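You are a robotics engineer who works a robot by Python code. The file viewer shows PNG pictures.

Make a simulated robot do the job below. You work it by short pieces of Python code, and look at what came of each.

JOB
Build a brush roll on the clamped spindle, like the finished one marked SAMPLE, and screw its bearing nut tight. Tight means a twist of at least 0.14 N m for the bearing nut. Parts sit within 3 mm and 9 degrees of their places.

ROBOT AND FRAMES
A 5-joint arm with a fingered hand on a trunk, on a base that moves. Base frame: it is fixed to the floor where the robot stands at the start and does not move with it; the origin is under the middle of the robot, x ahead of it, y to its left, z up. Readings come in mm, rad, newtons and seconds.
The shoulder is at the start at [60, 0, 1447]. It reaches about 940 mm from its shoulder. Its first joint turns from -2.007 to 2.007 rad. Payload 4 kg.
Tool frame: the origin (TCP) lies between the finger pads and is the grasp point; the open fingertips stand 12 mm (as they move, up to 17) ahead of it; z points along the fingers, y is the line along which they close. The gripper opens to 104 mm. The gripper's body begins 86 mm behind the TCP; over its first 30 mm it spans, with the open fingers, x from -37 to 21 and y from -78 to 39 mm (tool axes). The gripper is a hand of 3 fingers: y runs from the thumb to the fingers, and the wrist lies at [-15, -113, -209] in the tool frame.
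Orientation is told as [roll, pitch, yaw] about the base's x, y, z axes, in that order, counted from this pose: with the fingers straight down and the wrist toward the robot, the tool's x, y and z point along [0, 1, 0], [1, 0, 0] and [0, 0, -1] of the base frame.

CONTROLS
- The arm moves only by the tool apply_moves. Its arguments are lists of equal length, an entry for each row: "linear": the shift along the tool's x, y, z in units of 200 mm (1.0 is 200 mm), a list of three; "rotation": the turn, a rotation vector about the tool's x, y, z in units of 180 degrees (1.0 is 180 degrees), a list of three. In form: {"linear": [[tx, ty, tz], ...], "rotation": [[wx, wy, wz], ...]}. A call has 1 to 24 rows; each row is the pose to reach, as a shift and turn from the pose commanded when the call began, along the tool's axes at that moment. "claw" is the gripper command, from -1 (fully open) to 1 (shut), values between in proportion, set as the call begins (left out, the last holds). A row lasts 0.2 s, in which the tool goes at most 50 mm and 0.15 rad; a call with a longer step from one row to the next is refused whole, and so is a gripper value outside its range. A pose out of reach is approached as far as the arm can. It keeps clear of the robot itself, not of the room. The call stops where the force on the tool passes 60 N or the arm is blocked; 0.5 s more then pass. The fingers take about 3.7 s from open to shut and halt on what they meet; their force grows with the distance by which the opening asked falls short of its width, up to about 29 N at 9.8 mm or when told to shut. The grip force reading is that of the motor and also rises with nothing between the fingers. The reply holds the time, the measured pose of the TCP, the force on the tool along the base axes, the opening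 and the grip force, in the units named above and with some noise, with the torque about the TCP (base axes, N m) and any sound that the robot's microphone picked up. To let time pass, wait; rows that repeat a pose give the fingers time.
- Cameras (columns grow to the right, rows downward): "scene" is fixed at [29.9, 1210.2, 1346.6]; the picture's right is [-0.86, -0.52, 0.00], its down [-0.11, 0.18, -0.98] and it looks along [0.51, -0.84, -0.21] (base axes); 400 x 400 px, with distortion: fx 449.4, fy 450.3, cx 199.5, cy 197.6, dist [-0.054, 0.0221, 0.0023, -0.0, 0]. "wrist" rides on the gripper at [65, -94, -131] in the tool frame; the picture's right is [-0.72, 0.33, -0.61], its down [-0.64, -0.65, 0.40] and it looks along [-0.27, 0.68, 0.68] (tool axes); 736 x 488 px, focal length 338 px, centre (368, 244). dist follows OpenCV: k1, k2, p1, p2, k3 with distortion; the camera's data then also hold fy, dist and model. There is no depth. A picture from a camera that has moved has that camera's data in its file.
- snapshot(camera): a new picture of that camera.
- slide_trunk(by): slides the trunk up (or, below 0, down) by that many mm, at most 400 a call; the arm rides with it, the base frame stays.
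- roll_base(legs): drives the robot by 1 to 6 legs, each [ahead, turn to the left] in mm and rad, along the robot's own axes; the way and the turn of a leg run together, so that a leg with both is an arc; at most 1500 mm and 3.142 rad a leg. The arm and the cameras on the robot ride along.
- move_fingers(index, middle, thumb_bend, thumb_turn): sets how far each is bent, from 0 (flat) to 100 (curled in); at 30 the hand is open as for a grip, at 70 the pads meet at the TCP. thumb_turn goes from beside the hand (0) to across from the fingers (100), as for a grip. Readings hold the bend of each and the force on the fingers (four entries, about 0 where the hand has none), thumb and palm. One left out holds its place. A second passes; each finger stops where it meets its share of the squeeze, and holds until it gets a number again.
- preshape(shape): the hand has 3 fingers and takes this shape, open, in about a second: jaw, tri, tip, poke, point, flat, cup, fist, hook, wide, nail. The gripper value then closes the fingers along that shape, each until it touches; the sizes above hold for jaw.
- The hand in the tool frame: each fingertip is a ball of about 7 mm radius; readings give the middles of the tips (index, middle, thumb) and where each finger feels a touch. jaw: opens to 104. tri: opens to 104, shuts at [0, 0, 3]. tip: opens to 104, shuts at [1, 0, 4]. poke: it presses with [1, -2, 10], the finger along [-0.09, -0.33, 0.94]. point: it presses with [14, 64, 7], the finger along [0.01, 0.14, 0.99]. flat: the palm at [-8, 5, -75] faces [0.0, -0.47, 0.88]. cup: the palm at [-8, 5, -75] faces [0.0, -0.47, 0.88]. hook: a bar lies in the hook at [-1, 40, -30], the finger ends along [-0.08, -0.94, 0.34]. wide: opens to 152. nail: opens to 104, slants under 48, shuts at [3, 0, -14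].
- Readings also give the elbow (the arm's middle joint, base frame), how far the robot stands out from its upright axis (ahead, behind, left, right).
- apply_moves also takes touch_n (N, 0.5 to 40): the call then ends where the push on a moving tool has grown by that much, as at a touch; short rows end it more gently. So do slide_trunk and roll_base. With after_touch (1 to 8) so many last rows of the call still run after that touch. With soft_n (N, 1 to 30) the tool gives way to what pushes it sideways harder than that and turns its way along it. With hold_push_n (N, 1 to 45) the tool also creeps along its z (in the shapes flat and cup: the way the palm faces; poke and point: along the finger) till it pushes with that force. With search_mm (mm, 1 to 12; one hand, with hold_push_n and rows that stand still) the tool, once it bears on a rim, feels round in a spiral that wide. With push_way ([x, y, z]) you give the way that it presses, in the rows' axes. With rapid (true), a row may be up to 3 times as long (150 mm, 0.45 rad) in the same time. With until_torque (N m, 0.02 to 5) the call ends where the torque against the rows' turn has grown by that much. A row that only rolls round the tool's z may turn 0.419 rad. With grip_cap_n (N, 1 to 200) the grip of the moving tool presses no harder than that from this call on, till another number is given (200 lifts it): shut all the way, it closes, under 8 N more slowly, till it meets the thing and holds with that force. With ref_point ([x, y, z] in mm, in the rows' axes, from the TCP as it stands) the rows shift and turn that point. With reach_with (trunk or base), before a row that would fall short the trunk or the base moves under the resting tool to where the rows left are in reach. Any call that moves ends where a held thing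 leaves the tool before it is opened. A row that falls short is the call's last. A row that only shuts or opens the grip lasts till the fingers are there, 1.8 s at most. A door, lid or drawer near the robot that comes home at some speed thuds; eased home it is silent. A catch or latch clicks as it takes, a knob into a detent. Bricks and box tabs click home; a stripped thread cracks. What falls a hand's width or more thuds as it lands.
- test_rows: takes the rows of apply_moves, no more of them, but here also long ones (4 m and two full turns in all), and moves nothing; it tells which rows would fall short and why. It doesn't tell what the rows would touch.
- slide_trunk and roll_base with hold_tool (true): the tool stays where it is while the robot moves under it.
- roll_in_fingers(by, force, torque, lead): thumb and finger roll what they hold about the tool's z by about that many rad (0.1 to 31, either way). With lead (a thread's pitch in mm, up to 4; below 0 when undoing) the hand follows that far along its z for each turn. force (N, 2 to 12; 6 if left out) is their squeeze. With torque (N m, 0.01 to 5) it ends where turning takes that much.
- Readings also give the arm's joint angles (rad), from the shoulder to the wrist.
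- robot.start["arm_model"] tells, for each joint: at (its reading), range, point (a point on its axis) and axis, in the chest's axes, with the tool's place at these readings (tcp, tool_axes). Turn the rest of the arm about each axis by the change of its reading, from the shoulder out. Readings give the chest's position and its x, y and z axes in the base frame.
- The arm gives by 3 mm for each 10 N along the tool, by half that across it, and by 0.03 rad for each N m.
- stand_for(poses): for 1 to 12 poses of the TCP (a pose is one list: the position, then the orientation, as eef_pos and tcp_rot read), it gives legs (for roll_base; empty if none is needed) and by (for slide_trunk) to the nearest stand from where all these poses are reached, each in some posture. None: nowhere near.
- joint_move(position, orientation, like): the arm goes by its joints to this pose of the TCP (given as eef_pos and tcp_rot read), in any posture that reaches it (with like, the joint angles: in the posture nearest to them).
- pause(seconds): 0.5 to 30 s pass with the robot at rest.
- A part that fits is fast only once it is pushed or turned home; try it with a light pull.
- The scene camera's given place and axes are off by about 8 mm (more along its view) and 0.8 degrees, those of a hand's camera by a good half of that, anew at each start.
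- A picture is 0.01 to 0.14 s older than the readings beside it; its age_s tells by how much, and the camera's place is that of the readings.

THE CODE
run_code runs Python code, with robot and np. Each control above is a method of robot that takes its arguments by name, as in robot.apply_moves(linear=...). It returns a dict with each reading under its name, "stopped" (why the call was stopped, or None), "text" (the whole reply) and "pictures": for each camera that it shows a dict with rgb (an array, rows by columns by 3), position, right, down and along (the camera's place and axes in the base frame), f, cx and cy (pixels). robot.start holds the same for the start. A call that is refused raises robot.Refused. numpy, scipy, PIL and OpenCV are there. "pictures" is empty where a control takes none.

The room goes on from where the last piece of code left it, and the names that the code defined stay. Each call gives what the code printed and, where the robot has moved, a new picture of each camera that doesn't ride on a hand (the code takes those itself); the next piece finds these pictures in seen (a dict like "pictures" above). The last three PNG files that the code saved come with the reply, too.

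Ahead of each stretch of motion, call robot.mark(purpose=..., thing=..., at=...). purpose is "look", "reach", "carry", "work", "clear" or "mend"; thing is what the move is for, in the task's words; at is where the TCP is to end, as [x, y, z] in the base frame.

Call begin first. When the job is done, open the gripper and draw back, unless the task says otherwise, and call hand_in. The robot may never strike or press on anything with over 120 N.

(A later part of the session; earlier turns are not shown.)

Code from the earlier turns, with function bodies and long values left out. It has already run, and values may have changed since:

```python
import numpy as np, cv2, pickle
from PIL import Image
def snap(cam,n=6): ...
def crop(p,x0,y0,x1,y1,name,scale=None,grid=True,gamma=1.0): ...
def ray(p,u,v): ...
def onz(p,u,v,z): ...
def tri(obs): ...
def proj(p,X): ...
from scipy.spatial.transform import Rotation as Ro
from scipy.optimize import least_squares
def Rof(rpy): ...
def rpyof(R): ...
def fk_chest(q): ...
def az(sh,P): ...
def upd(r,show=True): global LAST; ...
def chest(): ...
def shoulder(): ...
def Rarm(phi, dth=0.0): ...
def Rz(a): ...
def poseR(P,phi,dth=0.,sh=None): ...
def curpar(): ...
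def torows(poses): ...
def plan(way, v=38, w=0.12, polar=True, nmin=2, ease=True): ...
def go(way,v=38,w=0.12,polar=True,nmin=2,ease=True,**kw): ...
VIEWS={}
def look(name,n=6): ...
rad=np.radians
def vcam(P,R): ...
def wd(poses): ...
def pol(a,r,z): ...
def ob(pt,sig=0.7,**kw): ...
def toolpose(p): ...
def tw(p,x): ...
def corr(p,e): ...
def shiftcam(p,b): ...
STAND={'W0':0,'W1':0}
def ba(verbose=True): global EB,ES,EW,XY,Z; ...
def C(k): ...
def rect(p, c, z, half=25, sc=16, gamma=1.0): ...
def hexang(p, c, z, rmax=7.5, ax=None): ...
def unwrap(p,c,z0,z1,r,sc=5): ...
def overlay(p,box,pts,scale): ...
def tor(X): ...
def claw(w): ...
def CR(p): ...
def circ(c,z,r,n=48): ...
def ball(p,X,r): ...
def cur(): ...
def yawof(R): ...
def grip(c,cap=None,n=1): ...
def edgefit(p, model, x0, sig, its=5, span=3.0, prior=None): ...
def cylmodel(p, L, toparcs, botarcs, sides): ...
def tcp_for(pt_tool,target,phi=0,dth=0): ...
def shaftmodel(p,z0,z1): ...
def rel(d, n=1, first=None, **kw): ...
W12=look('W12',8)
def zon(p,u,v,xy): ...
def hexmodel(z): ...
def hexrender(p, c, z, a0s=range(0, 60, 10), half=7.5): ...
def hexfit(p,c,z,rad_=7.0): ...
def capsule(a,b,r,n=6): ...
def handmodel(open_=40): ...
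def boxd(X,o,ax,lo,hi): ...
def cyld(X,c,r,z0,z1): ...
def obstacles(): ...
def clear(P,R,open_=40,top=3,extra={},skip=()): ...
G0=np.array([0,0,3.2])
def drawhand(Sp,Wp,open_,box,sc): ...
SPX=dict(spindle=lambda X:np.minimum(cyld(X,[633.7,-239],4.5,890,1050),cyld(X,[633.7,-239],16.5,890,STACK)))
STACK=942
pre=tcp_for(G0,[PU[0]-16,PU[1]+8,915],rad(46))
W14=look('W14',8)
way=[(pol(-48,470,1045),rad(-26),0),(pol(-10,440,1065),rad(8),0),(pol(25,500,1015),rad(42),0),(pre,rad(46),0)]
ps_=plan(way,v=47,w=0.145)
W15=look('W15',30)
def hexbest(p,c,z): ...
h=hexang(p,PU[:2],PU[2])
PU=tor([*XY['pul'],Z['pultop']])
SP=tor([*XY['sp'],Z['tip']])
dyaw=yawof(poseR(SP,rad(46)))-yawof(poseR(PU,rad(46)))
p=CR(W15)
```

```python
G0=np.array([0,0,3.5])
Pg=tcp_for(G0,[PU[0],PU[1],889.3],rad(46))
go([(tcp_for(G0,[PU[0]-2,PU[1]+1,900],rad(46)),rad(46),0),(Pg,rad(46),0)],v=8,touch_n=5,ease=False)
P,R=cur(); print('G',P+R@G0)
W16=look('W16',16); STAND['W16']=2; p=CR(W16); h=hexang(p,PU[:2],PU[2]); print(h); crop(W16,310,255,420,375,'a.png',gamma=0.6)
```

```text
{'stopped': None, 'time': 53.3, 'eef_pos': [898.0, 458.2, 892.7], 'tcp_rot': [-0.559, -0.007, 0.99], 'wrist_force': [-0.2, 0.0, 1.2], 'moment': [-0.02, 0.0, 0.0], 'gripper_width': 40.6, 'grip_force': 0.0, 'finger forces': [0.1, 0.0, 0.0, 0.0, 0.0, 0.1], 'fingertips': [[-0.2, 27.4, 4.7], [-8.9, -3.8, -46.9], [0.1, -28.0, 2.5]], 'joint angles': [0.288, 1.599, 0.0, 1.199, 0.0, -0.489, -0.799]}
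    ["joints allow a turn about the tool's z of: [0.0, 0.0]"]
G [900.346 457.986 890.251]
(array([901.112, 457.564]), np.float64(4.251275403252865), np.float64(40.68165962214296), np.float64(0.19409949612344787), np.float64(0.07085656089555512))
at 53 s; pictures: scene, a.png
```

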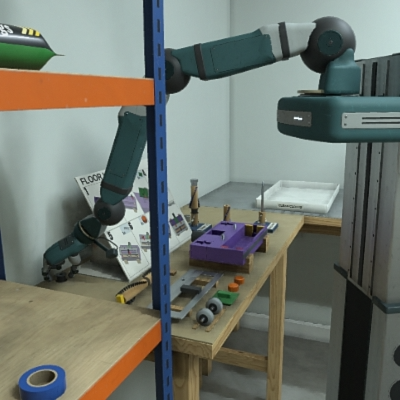

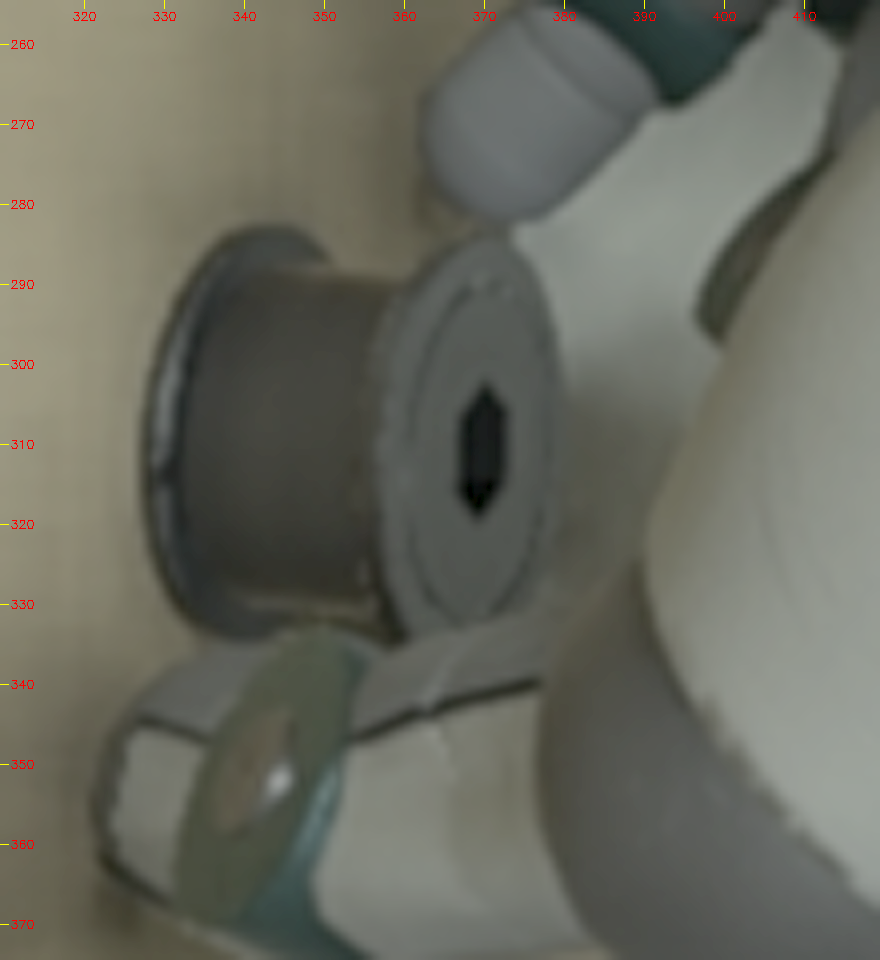

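```python
robot.mark(purpose='work',thing='pulley',at=cur()[0].tolist())
r=upd(robot.roll_in_fingers(by=0.22,force=2.5))
W17=look('W17',20); p=CR(W17); crop(W17,310,255,420,375,'a.png',gamma=0.6)
def findbore(p,c,z):
    best=min(((rect(p,[c[0]+i,c[1]+j],z,2.5,2).mean(),i,j) for i in range(-6,7) for j in range(-6,7))); return hexang(p,[c[0]+best[1],c[1]+best[2]],z)
h=findbore(p,PU,PU[2]); print(h,hexbest(p,h[0],PU[2]))
```

```text
{'stopped': 'it turns too hard, or the strokes slip, at about 0.15 N m', 'time': 60.9, 'eef_pos': [901.3, 458.9, 894.5], 'tcp_rot': [-0.561, -0.008, 0.989], 'wrist_force': [0.5, 0.6, 1.6], 'moment': [0.05, -0.01, 0.0], 'gripper_width': 25.5, 'grip_force': 0.0, 'finger forces': [1.8, 0.1, 0.0, 0.0, 0.0, 0.0], 'fingertips': [[5.4, 19.4, 3.9], [-9.2, -3.3, -44.2], [-5.6, -21.2, 3.4]], 'joint angles': [0.286, 1.597, 0.0, 1.201, 0.0, -0.49, -0.799]}
    ['mean force: [-0.07, 0.04, 0.23]', 'touch: [[9.3, 21.1, 12.8], -, -]', 'fingers rolled: 0.035', 'strokes: 2']
(array([897.204, 461.63 ]), np.float64(4.199661391313308), np.float64(16.587129012584047), np.float64(0.21875370183894427), np.float64(0.10601925235207783)) (17.0, 0.19)
at 61 s; pictures: scene, a.png
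```

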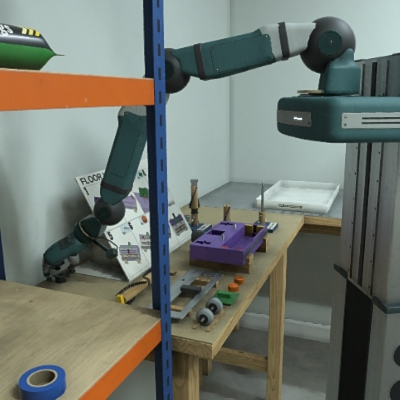

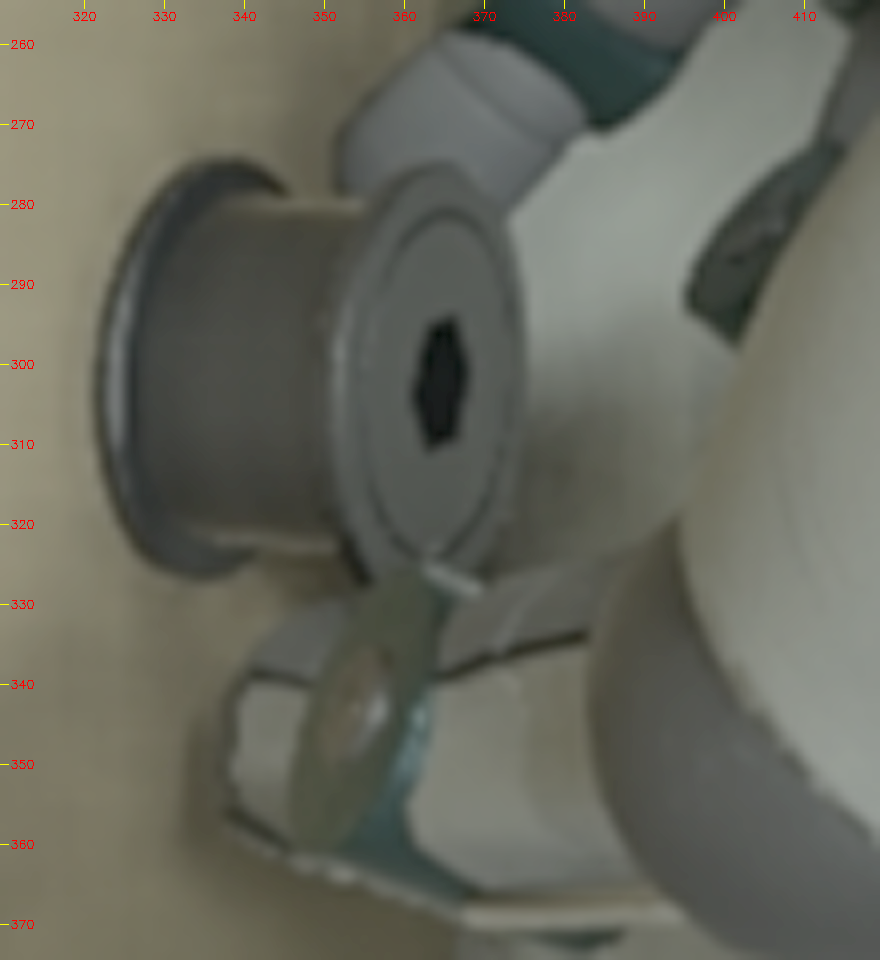

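```python
PU2=np.array([897.6,461.6,PU[2]])
Pg=tcp_for(G0,[PU2[0],PU2[1],890],rad(46)); robot.mark(purpose='reach',thing='pulley',at=Pg.tolist())
go([(Pg,rad(46),0)],v=3,nmin=2,claw=claw(38),ease=False)
P,R=cur(); print('G',P+R@G0)
W18=look('W18',12); p=CR(W18); h=findbore(p,PU2,PU[2]); print(h, R.T@(np.array([*h[0],(P+R@G0)[2]])-P-R@G0)); crop(W18,310,255,420,375,'a.png',gamma=0.6)
```

```text
{'stopped': None, 'time': 61.9, 'eef_pos': [893.7, 462.4, 893.8], 'tcp_rot': [-0.556, 0.002, 0.998], 'wrist_force': [-1.1, -0.2, 0.5], 'moment': [-0.05, -0.03, -0.02], 'gripper_width': 35.4, 'grip_force': 0.0, 'finger forces': [0.1, 0.1, 0.1, 0.0, 0.0, 0.0], 'fingertips': [[0.5, 26.0, 3.7], [-7.9, -3.1, -47.4], [0.2, -26.5, 2.8]], 'joint angles': [0.279, 1.592, 0.0, 1.215, 0.0, -0.489, -0.801]}
    ["joints allow a turn about the tool's z of: [0.0, 0.0]"]
G [895.778 461.104 890.716]
(array([900.298, 462.019]), np.float64(4.242993672041023), np.float64(16.36097519715827), np.float64(0.18817405620146846), np.float64(0.09216392259651622)) [-2.809  3.219  1.735]
at 62 s; pictures: scene, a.png
```

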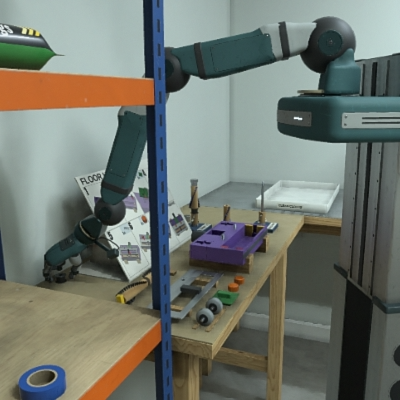

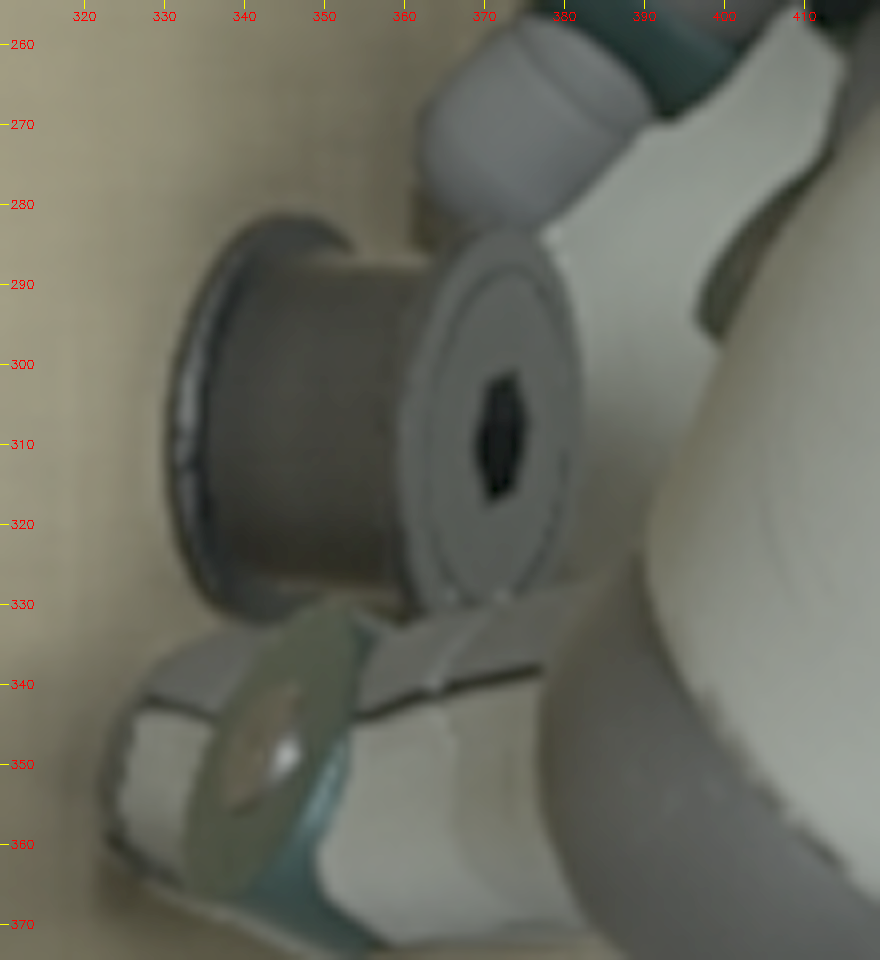

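```python
def pulmodel(p,rf=14.,rw=11.1,arcs=None):
    def m(x):
        t=x[:3]; a=np.array([x[3],x[4],1.]); a/=np.linalg.norm(a); d=p['position']-t; e1=d-(d@a)*a; D=np.linalg.norm(e1); e1/=D; e2=np.cross(a,e1)
        def pt(dz,r,ang): ang=rad(np.atleast_1d(ang)); return t-dz*a+r*(np.outer(np.cos(ang),e1)+np.outer(np.sin(ang),e2))
        out=[pt(0.2,rf,np.arange(150,235,4)),pt(17.6,rf,np.arange(-80,60,4)),pt(16.3,rf,np.arange(-120,-92,4))]
        for sg in(1,-1): out.append(np.vstack([pt(dz,rw,sg*np.degrees(np.arccos(rw/D))) for dz in np.linspace(7,12,8)]))
        return out
    return m
for k,c in (('W16',PU),('W17',PU2),('W18',PU2+[2,0,0])):
    p=CR(VIEWS[k]); p['f32']=255*(p['f32']/255)**0.6; p['rgb']=p['f32'].astype(np.uint8); m=pulmodel(p); xx,sd,okf,md=edgefit(p,m,[*c,0,0],[5,5,3,.002,.002]); P,R=toolpose(VIEWS[k])
    st=VIEWS[k]['state']; Pf,Rf,_=fk_chest(st['joint angles']); cc,A=np.array(st['chest position']),np.array(st['chest axes']).T
    print(k,xx[:3],sd[:3],okf,md,'rel G',xx[:3]-P-R@G0,'| cam',P,'eef',st['eef_pos'],'fk',cc+A@Pf,cc)
Image.fromarray(overlay(p,(320,270,400,345),[(l,(255,0,0)) for l in m(xx)],12)).save('a.png')
```

```text
W16 [898.957 457.55  897.057] [0.653 0.109 0.397] 0.975 0.25472242714011556 rel G [-1.39  -0.435  6.806] | cam [898.789 458.983 893.223] eef [898.0, 458.2, 892.7] fk [899.563 456.875 893.135] [ 249.4  195.7 1445.9]
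W17 [895.495 461.382 897.168] [0.473 0.108 0.284] 1.0 0.14470623972405666 rel G [-7.208  3.073  6.313] | cam [901.138 459.302 893.824] eef [901.3, 458.9, 894.5] fk [899.471 458.139 893.843] [ 249.5  195.6 1445.8]
W18 [896.769 461.93  897.773] [0.515 0.088 0.304] 1.0 0.17717177522137037 rel G [0.991 0.826 7.057] | cam [894.231 462.106 893.692] eef [893.7, 462.4, 893.8] fk [893.544 460.616 892.869] [ 249.3  195.6 1445.9]
at 62 s; pictures: a.png
```

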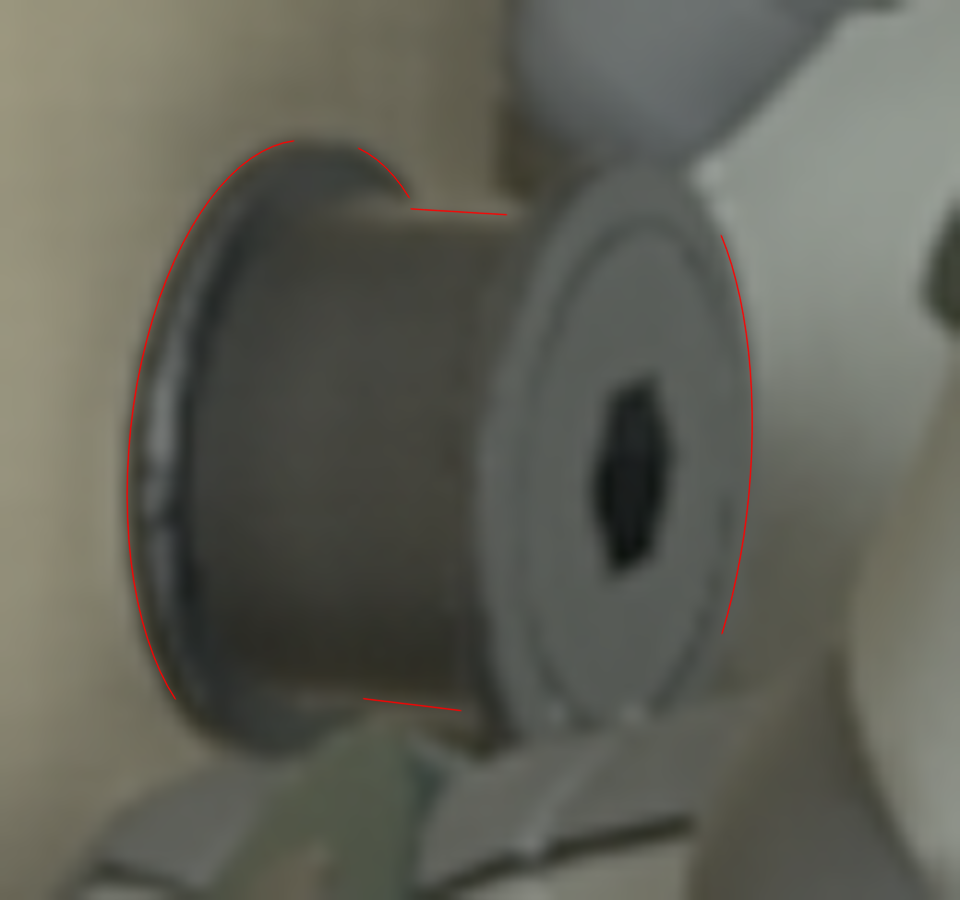

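```python
grip(1,10)
W19=look('W19',16); p=CR(W19); P,R=toolpose(W19); h=findbore(p,PU2,PU[2]); print(h,hexbest(p,h[0],PU[2]),yawof(R)); crop(W19,310,255,420,375,'a.png',gamma=0.6)
p['f32']=255*(p['f32']/255)**0.6; m=pulmodel(p); xx,sd,okf,md=edgefit(p,m,[*xx[:3],0,0],[5,5,3,.05,.05]); print(xx,sd,xx[:3]-P-R@G0)
```

```text
{'stopped': None, 'time': 63.4, 'eef_pos': [893.9, 462.4, 893.7], 'tcp_rot': [-0.556, 0.002, 0.998], 'wrist_force': [-0.7, -0.3, 0.0], 'moment': [0.01, 0.03, 0.02], 'gripper_width': 19.4, 'grip_force': 10.6, 'finger forces': [8.8, 0.0, 0.1, 0.0, 8.7, 0.1], 'fingertips': [[1.3, 16.0, 3.4], [-8.8, -4.3, -52.5], [0.7, -15.5, 2.4]], 'joint angles': [0.279, 1.592, 0.0, 1.215, 0.0, -0.489, -0.801]}
    ['mean force: [-0.34, -0.15, 0.03]', 'touch: [[0.5, 12.0, 4.2], -, [-1.0, -10.9, 2.9]]', "joints allow a turn about the tool's z of: [0.0, 0.0]"]
(array([903.002, 462.637]), np.float64(3.810748594962146), np.float64(11.723113306610449), np.float64(0.12397781167368212), np.float64(0.26753591695497386)) (12.0, 0.69) 57.15018893242353
[895.273 461.642 899.854   0.061   0.017] [0.958 0.172 0.565 0.013 0.01 ] [-0.613  0.473  9.228]
at 63 s; pictures: scene, a.png
```

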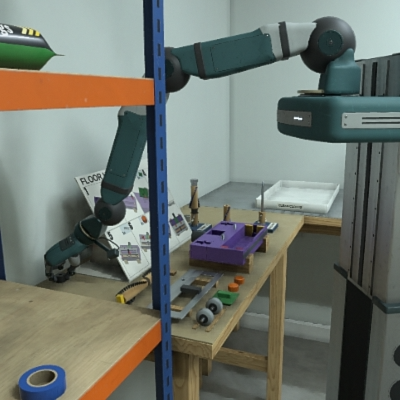

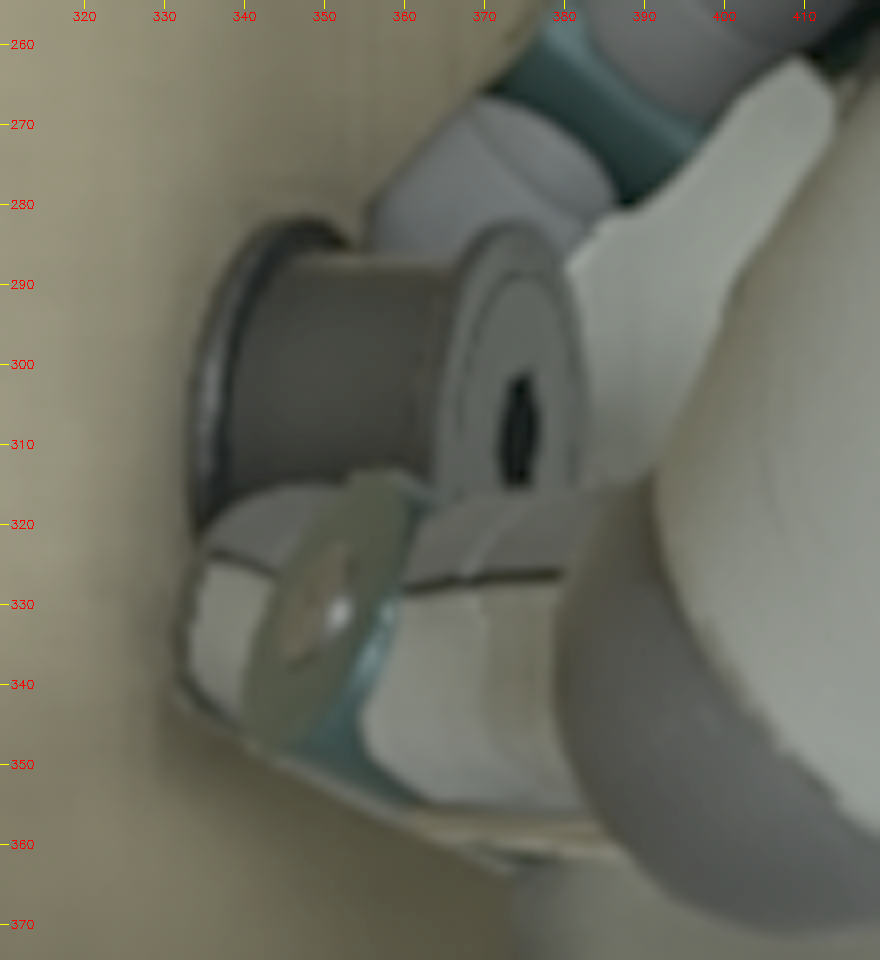

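```python
P19,R19=toolpose(W19); ax=np.array([xx[3],xx[4],1.]); ax/=np.linalg.norm(ax)
UA=R19.T@ax; PT=R19.T@(xx[:3]-P19); PB=PT-18*UA; print(UA,PT,PB,(PT+PB)/2)
VX=R19.T@np.array([np.cos(rad(15.5)),np.sin(rad(15.5)),0])
def att(ph,dt):
    R=poseR(SP,rad(ph),rad(dt)); a=R@UA; v=R@VX; return np.degrees(a[:2]),(np.degrees(np.arctan2(v[1],v[0]))-8.5+30)%60-30
s=least_squares(lambda x:np.r_[att(*x)[0]/2.5,att(*x)[1]/4],[50,0]); print(s.x,att(*s.x)); PH,DT=rad(s.x)
Pend=tcp_for(PB,[633.8,-239.5,1060],PH,DT)
way=[([880,468,925],rad(46),0),(pol(25,505,1020),rad(46),0),(pol(0,450,1085),rad(48),0),(pol(-35,510,1095),PH,DT),(Pend,PH,DT)]
ps_=plan(way,v=48,w=0.145); print(len(ps_),min(wd(ps_)),sorted(clear(P,R,24,1)[0] for P,R in ps_)[:4]); t=robot.test_rows(**torows(ps_[:24]))['text']; print(t)
if len(ps_)<=24 and 'every row' in t:
    robot.mark(purpose='carry',thing='pulley',at=[634,-239,952]); go(way,v=48,w=0.145)
    W20=look('W20',20); STAND['W20']=2; crop(W20,0,0,736,488,'a.png',scale=2); crop(W20,280,260,410,375,'b.png',gamma=0.7)
```

```text
[-0.561  0.046 -0.826] [-4.204  0.055 -4.751] [ 5.903 -0.777 10.121] [ 0.849 -0.361  2.685]
[49.199  1.685] (array([1.716, 1.288]), np.float64(-5.720255311197718))
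21 346 [(22.4, 'index', 'table'), (40.6, 'cyl', 'sign'), (46.6, 'thumb', 'sign'), (51.1, 'thumb', 'sign')]
every row is in reach
fingertips at the last pose, as now bent (base frame): [[656.0, -247.0, 1069.0], [643.0, -217.0, 1120.0], [625.0, -239.0, 1069.0]]
{'stopped': None, 'time': 68.1, 'eef_pos': [642.4, -241.8, 1074.6], 'tcp_rot': [-0.627, -0.022, -0.263], 'wrist_force': [0.7, 0.3, -0.1], 'moment': [0.0, 0.05, -0.01], 'gripper_width': 19.1, 'grip_force': 10.1, 'finger forces': [9.6, 0.1, 0.0, 0.0, 9.4, 0.0], 'fingertips': [[1.3, 16.0, 3.4], [-7.8, -2.8, -58.4], [0.7, -15.5, 2.4]], 'joint angles': [1.581, 1.037, 0.0, 1.88, 0.0, -0.658, -0.86]}
    ['touch: [[0.1, 11.3, 3.7], -, [-0.4, -11.0, 3.4]]', "joints allow a turn about the tool's z of: [0.0, 0.0]"]
at 68 s; pictures: scene, a.png, b.png
```

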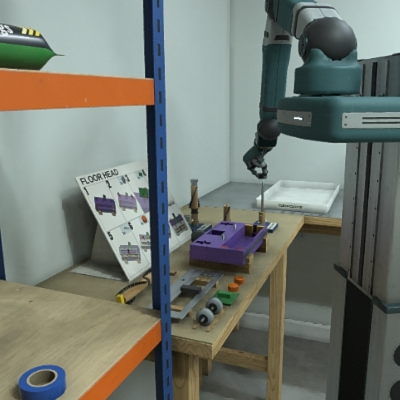

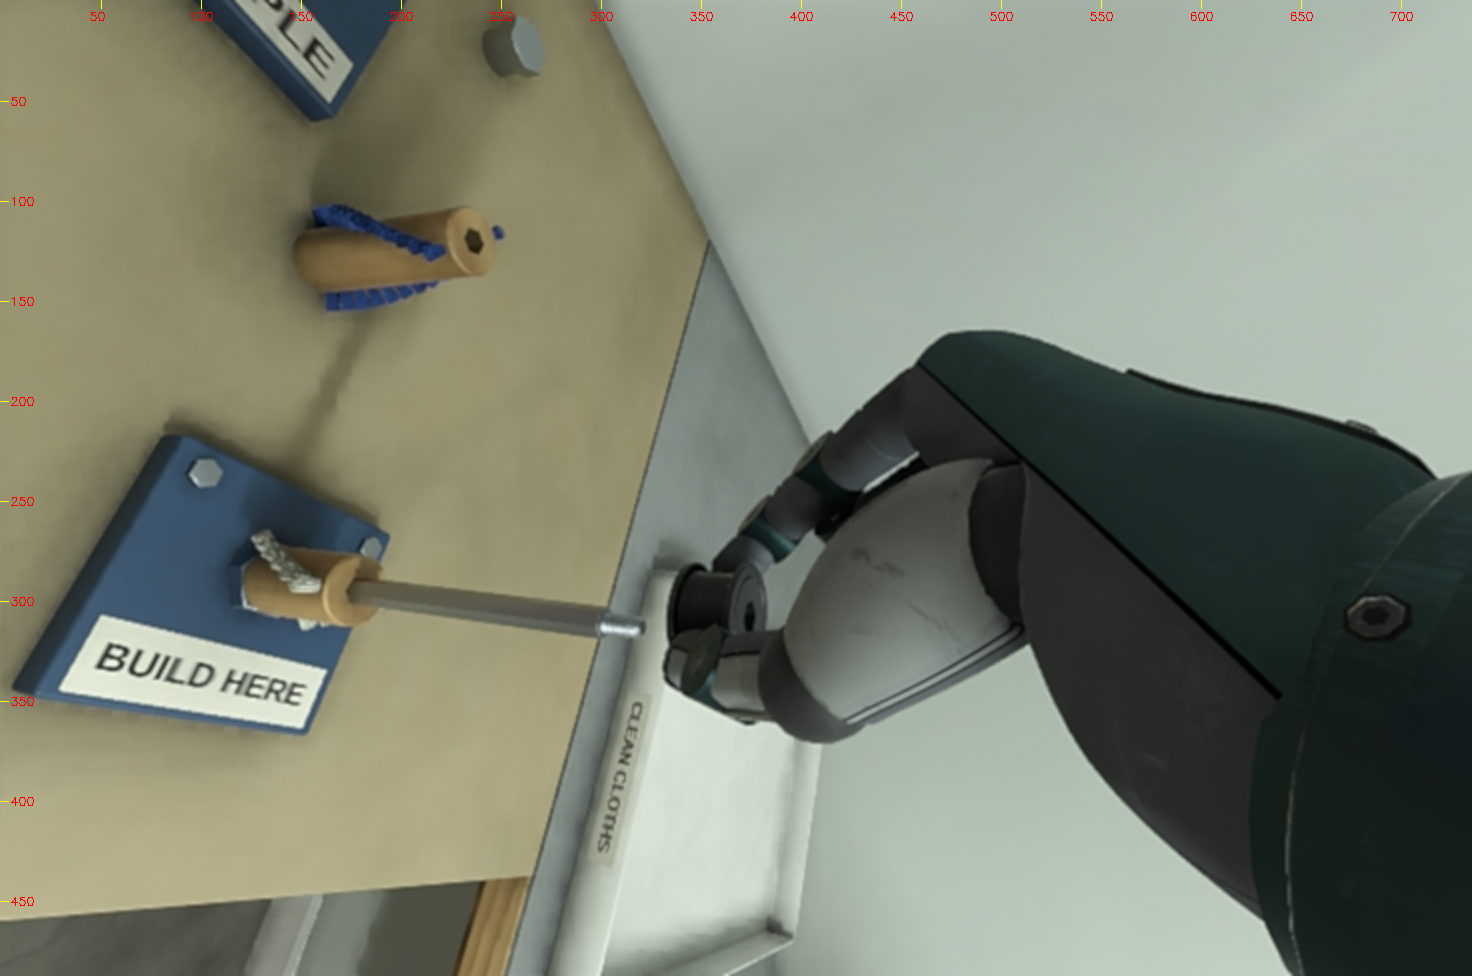

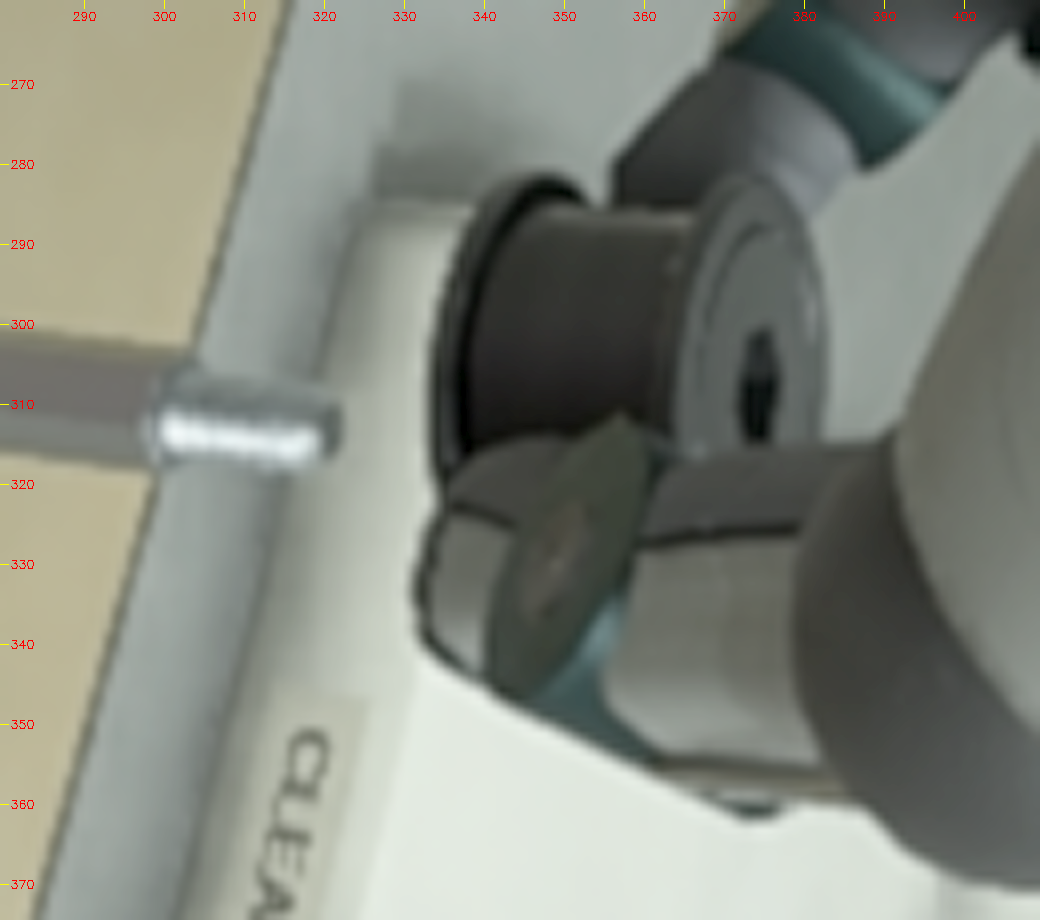

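```python
crop(W20,0,205,205,375,'a.png',scale=6)
p=CR(W20); P,R=toolpose(W20); print(P,Pend)
LG=tor([*XY['long'],Z['longtop']])
h=findbore(p,LG,LG[2]); print(h,proj(p,[*h[0],LG[2]]))
pg=dict(p); pg['f32']=255*(p['f32']/255)**0.6; m=pulmodel(pg); a=R@UA
x2,sd,okf,md=edgefit(pg,m,[*(P+R@PT),a[0],a[1]],[1,1,1,.05,.05]); print(x2,sd,okf,md,R.T@(x2[:3]-P),PT)
pg['rgb']=pg['f32'].astype(np.uint8); Image.fromarray(overlay(pg,(290,270,400,345),[(l,(255,0,0)) for l in m(x2)]+[(circ(SP,SP[2],2.5),(0,255,0)),(circ(SP,Z['shoulder'],4.3),(0,255,0))],12)).save('b.png')
```

```text
[ 641.048 -241.73  1072.175] [ 634.593 -238.522 1071.675]
(array([ 753.117, -194.58 ]), np.float64(4.252689205796516), np.float64(7.736028354398204), np.float64(0.237304850897988), np.float64(0.013458824017921207)) [236.595 120.271]
[ 641.639 -242.12  1078.696    0.061    0.013] [0.299 0.688 0.36  0.009 0.011] 0.85 0.19195358681647715 [-3.985  0.8   -5.149] [-4.204  0.055 -4.751]
at 68 s; pictures: a.png, b.png
```

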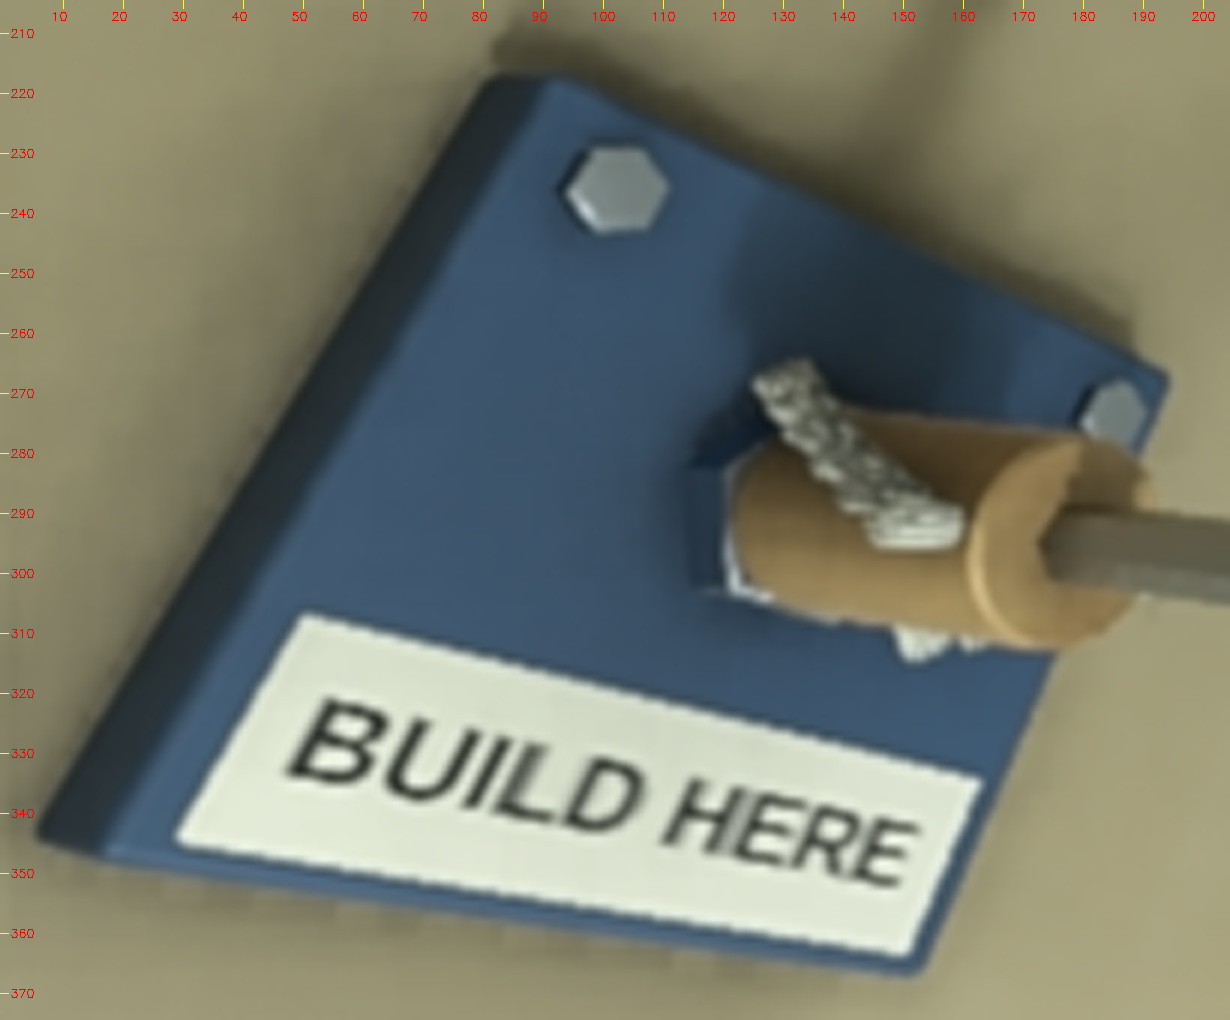

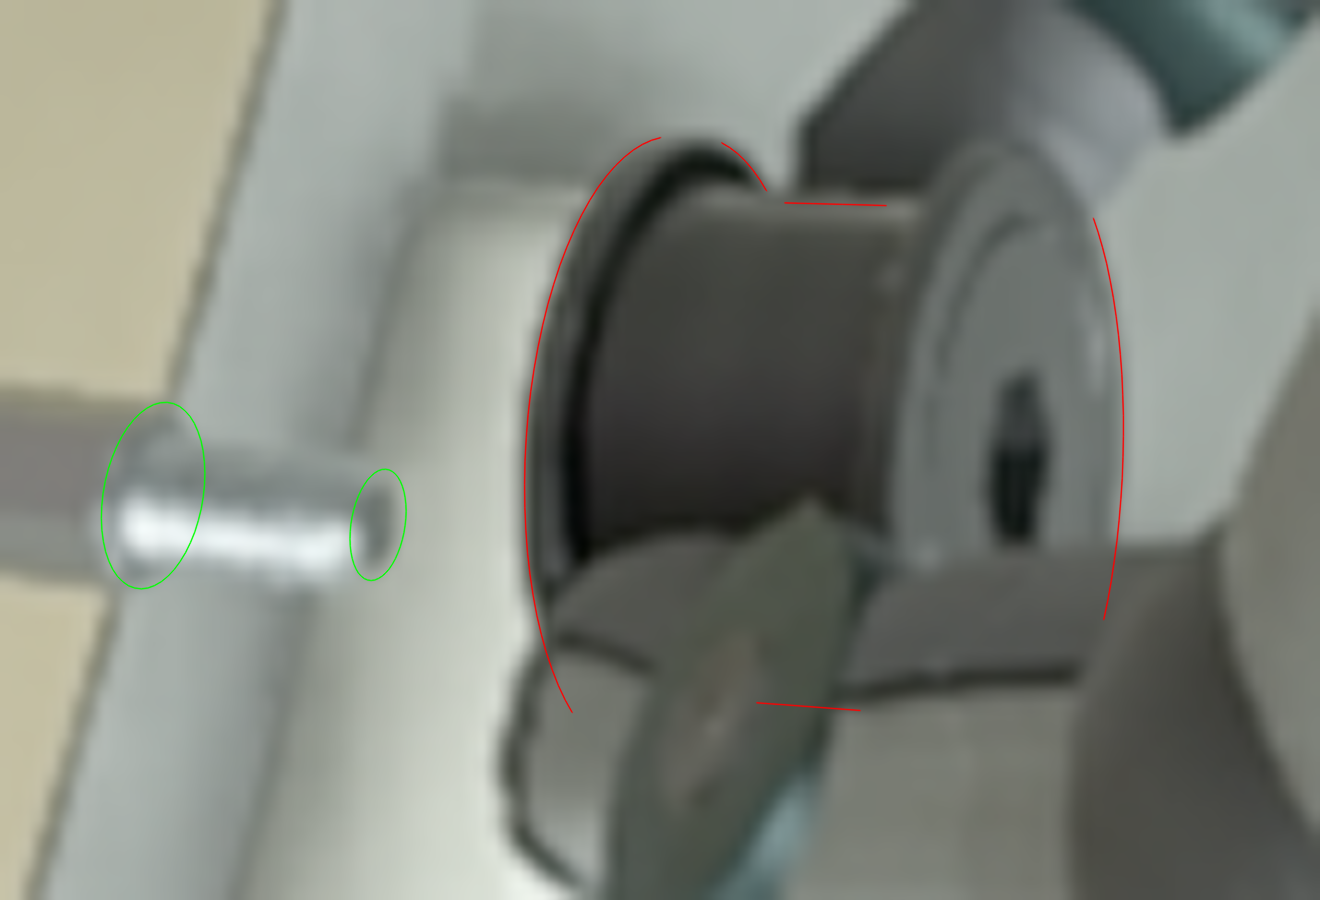

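```python
def pnp(p,pts):
    # pts: (X,u,v,sig); returns the function that maps model places into this picture's own frame
    c=np.array([634,-240,1000.])
    def mp(x,X): return c+Ro.from_rotvec(x[3:]/1000).apply(np.array(X,float)-c)+x[:3]
    s=least_squares(lambda x:np.r_[np.ravel([(proj(p,mp(x,X))-[u,v])/sg for X,u,v,sg in pts]),x/[2,2,2,4,4,4]],np.zeros(6),loss='soft_l1',f_scale=2)
    print('pnp',s.x,'res',np.round(s.fun[:-6],1)); return lambda X:mp(s.x,X)
def M(nm): a,b=nm.split('/'); return tor([*XY[a],Z[b]])
f=pnp(p,[(M('sp/tip'),320.7,313,.5),(M('sp/shoulder'),302,310,.7),(M('pl1/plate'),17.5,347.7,.8),(M('pl2/plate'),153.5,367.3,.8),(M('pl3/plate'),92,216.3,.8),(M('pl4/plate'),195,267.3,.8),(M('long/longtop'),236.6,120.3,.5),(M('nut/nuttop'),263.5,22.5,1),(M('tb/table'),354.5,120,1)])
tipv=f(M('sp/tip')); ax=np.array([x2[3],x2[4],1]); ax/=np.linalg.norm(ax); bot=x2[:3]-18*ax
PT=R.T@(x2[:3]-P); PB=R.T@(bot-P); UA=R.T@ax
print('tip',tipv,'bottom',bot,'mid in tool',(PT+PB)/2, 'sleeve top',zon(p,177,294.5,f(M('sp/sampb'))[:2]))
d=tipv+[0,0,3]-bot; print(d)
r=rel(d,n=3)
W21=look('W21',12); p=CR(W21); P,R=toolpose(W21); print('bottom',P+R@PB)
def track(pa,pb,X,u,v,hw=7):
    # find in picture pb the patch that picture pa shows at (u,v), near where X projects
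    g=proj(pb,X)-proj(pa,X)+[u,v]; A=cv2.getRectSubPix(pa['f32'],(2*hw+1,2*hw+1),(float(u),float(v)))
    def f(x):
        B=cv2.getRectSubPix(pb['f32'],(2*hw+1,2*hw+1),(float(x[0]),float(x[1]))); return ((B-B.mean())/B.std()-(A-A.mean())/A.std()).ravel()
    x0=min(([g[0]+i,g[1]+j] for i in np.arange(-4,4.1,.5) for j in np.arange(-4,4.1,.5)),key=lambda x:(f(x)**2).sum())
    return min(([x0[0]+i,x0[1]+j] for i in np.arange(-.5,.51,.1) for j in np.arange(-.5,.51,.1)),key=lambda x:(f(x)**2).sum())
REF20=[(M('sp/shoulder'),302,310,.7),(M('pl1/plate'),17.5,347.7,.8),(M('pl2/plate'),153.5,367.3,.8),(M('pl3/plate'),92,216.3,.8),(M('pl4/plate'),195,267.3,.8),(M('long/longtop'),236.6,120.3,.5),(M('nut/nuttop'),263.5,22.5,1),(M('tb/table'),354.5,120,1)]
f=pnp(p,[(X,*track(CR(W20),p,X,u,v),s) for X,u,v,s in REF20]); print('tip',f(M('sp/tip')),'offset',f(M('sp/tip'))-P-R@PB)
crop(W21,280,260,410,375,'b.png',gamma=0.7)
```

```text
pnp [-0.048 -0.104 -0.361 -0.21   4.997 -1.215] res [-0.2 -0.3 -0.1  0.7 -1.  -0.2  0.2 -0.9  0.6  1.6  0.3 -0.3  0.6 -0.1 -0.4 -0.5  0.2  0. ]
tip [ 634.467 -240.23  1049.026] bottom [ 640.544 -242.346 1060.731] mid in tool [1.056 0.124 2.276] sleeve top [ 634.096 -240.192  938.125]
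[-6.077  2.116 -8.705]
{'stopped': None, 'time': 69.0, 'eef_pos': [635.9, -238.2, 1064.4], 'tcp_rot': [-0.631, -0.02, -0.266], 'wrist_force': [1.1, -0.2, 0.8], 'moment': [0.03, -0.02, -0.02], 'gripper_width': 19.1, 'grip_force': 9.7, 'finger forces': [9.5, 0.0, 0.0, 0.0, 9.3, 0.0], 'fingertips': [[1.3, 16.0, 3.4], [-7.8, -2.8, -58.4], [0.7, -15.5, 2.4]], 'joint angles': [1.587, 1.058, 0.0, 1.883, 0.0, -0.684, -0.864]}
    ['touch: [[-0.2, 12.1, 4.2], -, [1.0, -11.3, 2.8]]', "joints allow a turn about the tool's z of: [0.0, 0.0]"]
bottom [ 636.135 -239.165 1052.148]
pnp [ 1.262  0.667 -0.747 -3.039  1.613 -1.444] res [ 1.3  0.5 -1.  -1.1 -0.3 -1.1  0.8  1.2  0.  -0.3 -0.4  0.7 -1.  -1.   0.6  0.3]
tip [ 635.61  -239.319 1048.642] offset [-0.525 -0.154 -3.506]
at 69 s; pictures: scene, b.png
```

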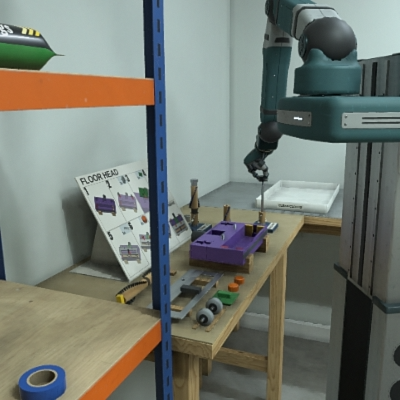

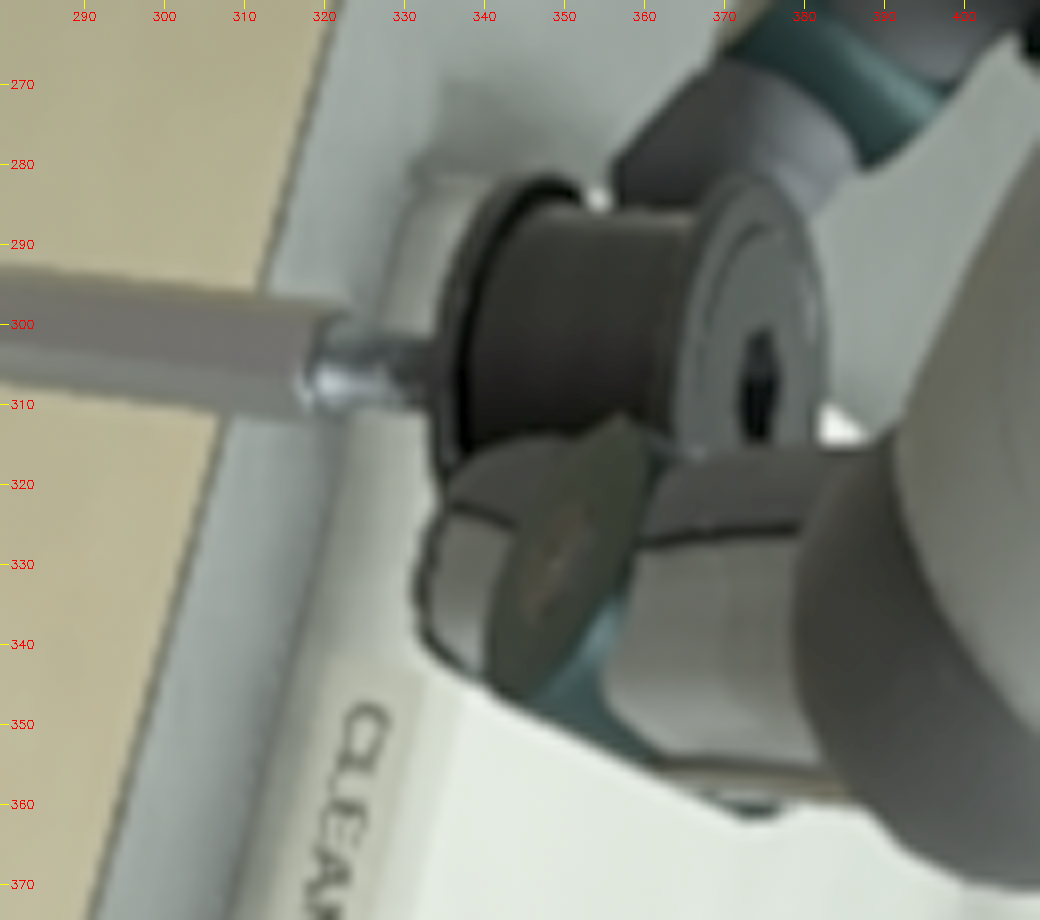

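```python
r=rel([-0.5,0,-30],n=12,first=[-0.2,-0.1,0],touch_n=5)
W22=look('W22',8); p=CR(W22); P,R=toolpose(W22); print('bottom',P+R@PB); crop(W22,280,260,410,375,'b.png',gamma=0.7)
```

```text
{'stopped': "stopped in row 3: the force on the tool changed by as much as was asked; the commanded pose now lies on the row's line, as far along as the tool got", 'time': 70.2, 'eef_pos': [635.8, -238.9, 1062.6], 'tcp_rot': [-0.63, -0.021, -0.266], 'wrist_force': [-0.7, 1.5, 0.8], 'moment': [0.02, 0.0, -0.01], 'gripper_width': 19.2, 'grip_force': 10.0, 'finger forces': [9.0, 0.1, 0.0, 0.1, 10.1, 0.1], 'fingertips': [[1.3, 16.0, 3.4], [-7.8, -2.8, -58.4], [0.7, -15.5, 2.4]], 'joint angles': [1.587, 1.065, 0.0, 1.88, 0.0, -0.688, -0.866]}
    ['touch: [[0.1, 11.5, 3.8], -, [0.8, -10.9, 2.5]]', "joints allow a turn about the tool's z of: [0.0, 0.0]", "stopped in row 3: the force on the tool changed by as much as was asked; the commanded pose now lies on the row's line, as far along as the tool got"]
bottom [ 635.601 -238.539 1050.62 ]
at 70 s; pictures: scene, b.png
```

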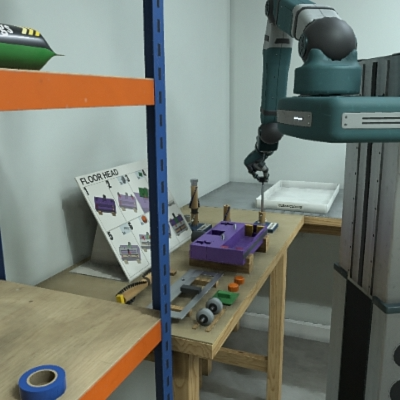

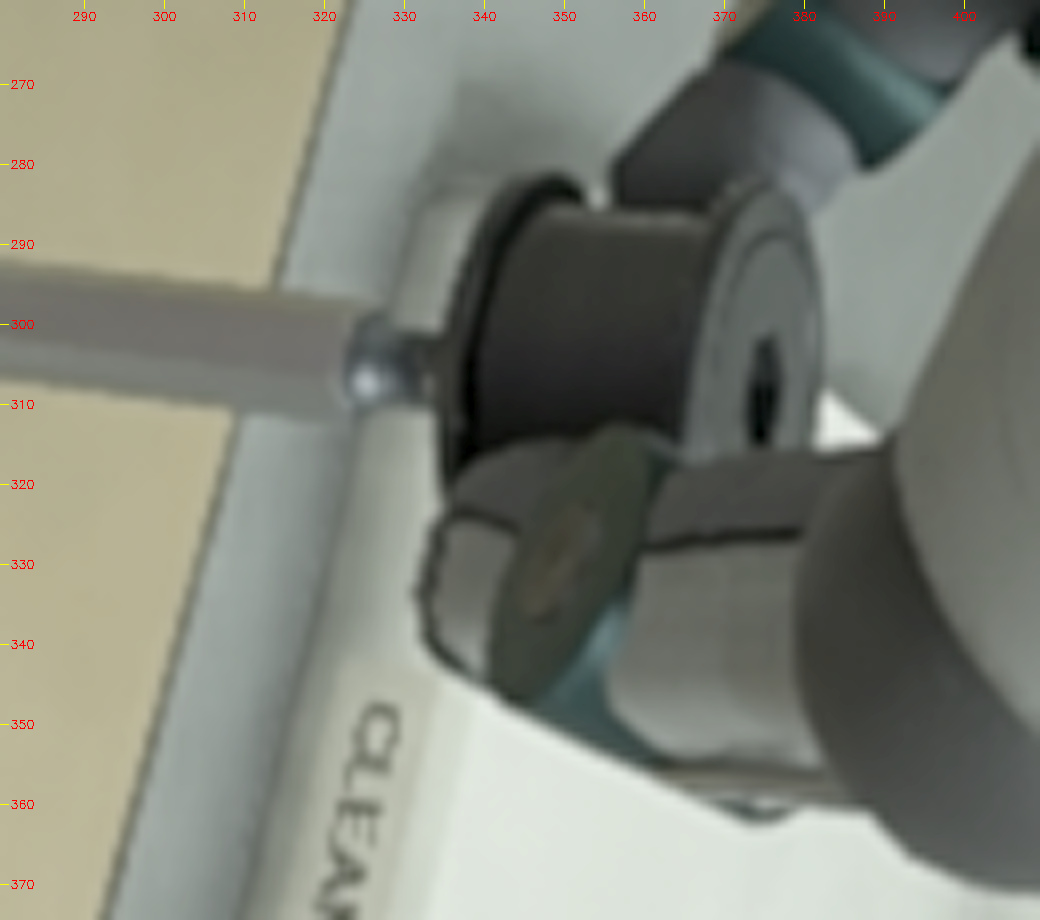

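```python
def pulmodel2(p,rf=14.,rw=11.3):
    def m(x):
        t=x[:3]; a=np.array([x[3],x[4],1.]); a/=np.linalg.norm(a); d=p['position']-t; e1=d-(d@a)*a; D=np.linalg.norm(e1); e1/=D; e2=np.cross(a,e1); rf,rw,H,ri=x[5:9]
        def pt(dz,r,ang): ang=rad(np.atleast_1d(ang)); return t-dz*a+r*(np.outer(np.cos(ang),e1)+np.outer(np.sin(ang),e2))
        out=[pt(0.3,rf,np.arange(165,280,4)),pt(H,rf,np.arange(-88,16,4)),pt(H-1.3,rf,np.arange(-120,-92,4)),pt(0,ri,np.arange(-90,10,5))]
        out.append(np.vstack([pt(dz,rw,-np.degrees(np.arccos(rw/D))) for dz in np.linspace(5,12,10)]))
        return out
    return m
def gam(p,g=0.6): q=dict(p); q['f32']=255*(p['f32']/255)**g; q['rgb']=q['f32'].astype(np.uint8); return q
dims=[]
for k in('W15','W16'):
    q=gam(CR(VIEWS[k])); h=findbore(q,PU,PU[2]); y,sd,okf,md=edgefit(q,pulmodel2(q),[*h[0],PU[2],0,0,14.2,11.3,17.6,11],[.1,.1,.05,.002,.002,1,1,1,1]); print(k,y,okf,md); dims.append(y[5:])
dims=np.mean(dims,0); ims=[]
for k in('W21','W22'):
    q=gam(CR(VIEWS[k])); P,R=toolpose(VIEWS[k]); a=R@UA; m=pulmodel2(q)
    y,sd,okf,md=edgefit(q,m,[*(P+R@PT),a[0],a[1],*dims],[2,2,2,.1,.1,.02,.02,.02,.05]); a=np.array([y[3],y[4],1]); a/=np.linalg.norm(a); print(k,y[:5],sd[:5],okf,md,'bottom',y[:3]-18*a,'old',P+R@PB,'mid tool',R.T@(y[:3]-9*a-P))
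    ims.append(overlay(q,(310,275,390,335),[(l,(255,0,0)) for l in m(y)],9))
Image.fromarray(np.hstack(ims)).save('a.png')
p=CR(W22); f=pnp(p,[(X,*track(CR(W20),p,X,u,v),s) for X,u,v,s in REF20[1:]]+[(M('sp/shoulder'),325.3,304.7,.7)]); print('tip',f(M('sp/tip')),'cam dir',(p['position']-P))
```

```text
W15 [901.884 457.31  896.297   0.      0.     14.359  11.288  17.838  10.857] 0.9565217391304348 0.16921766793031226
W16 [901.052 457.508 896.249  -0.001  -0.     14.465  11.219  17.823  11.664] 0.9891304347826086 0.10527970150134425
W21 [ 637.705 -242.026 1068.809    0.043    0.032] [0.467 0.913 0.462 0.008 0.01 ] 0.8695652173913043 0.20786750420938407 bottom [ 636.935 -242.596 1050.834] old [ 636.135 -239.165 1052.148] mid tool [-0.59   1.564  5.12 ]
W22 [ 642.471 -249.738 1063.533    0.088    0.058] [0.485 0.981 0.465 0.01  0.007] 0.9021739130434783 0.2649651037806036 bottom [ 640.887 -250.779 1045.633] old [ 635.601 -238.539 1050.62 ] mid tool [-3.991  8.461 12.342]
pnp [ 1.212  0.807  0.947 -0.237  2.914 -0.369] res [-0.9 -0.2 -0.1 -0.6  1.   1.4  0.1 -0.2  0.4  0.2 -0.7 -0.8  0.4  0.1 -0.3 -0. ]
tip [ 635.624 -239.318 1050.336] cam dir [-61.953 158.484  69.673]
at 70 s; pictures: a.png
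```

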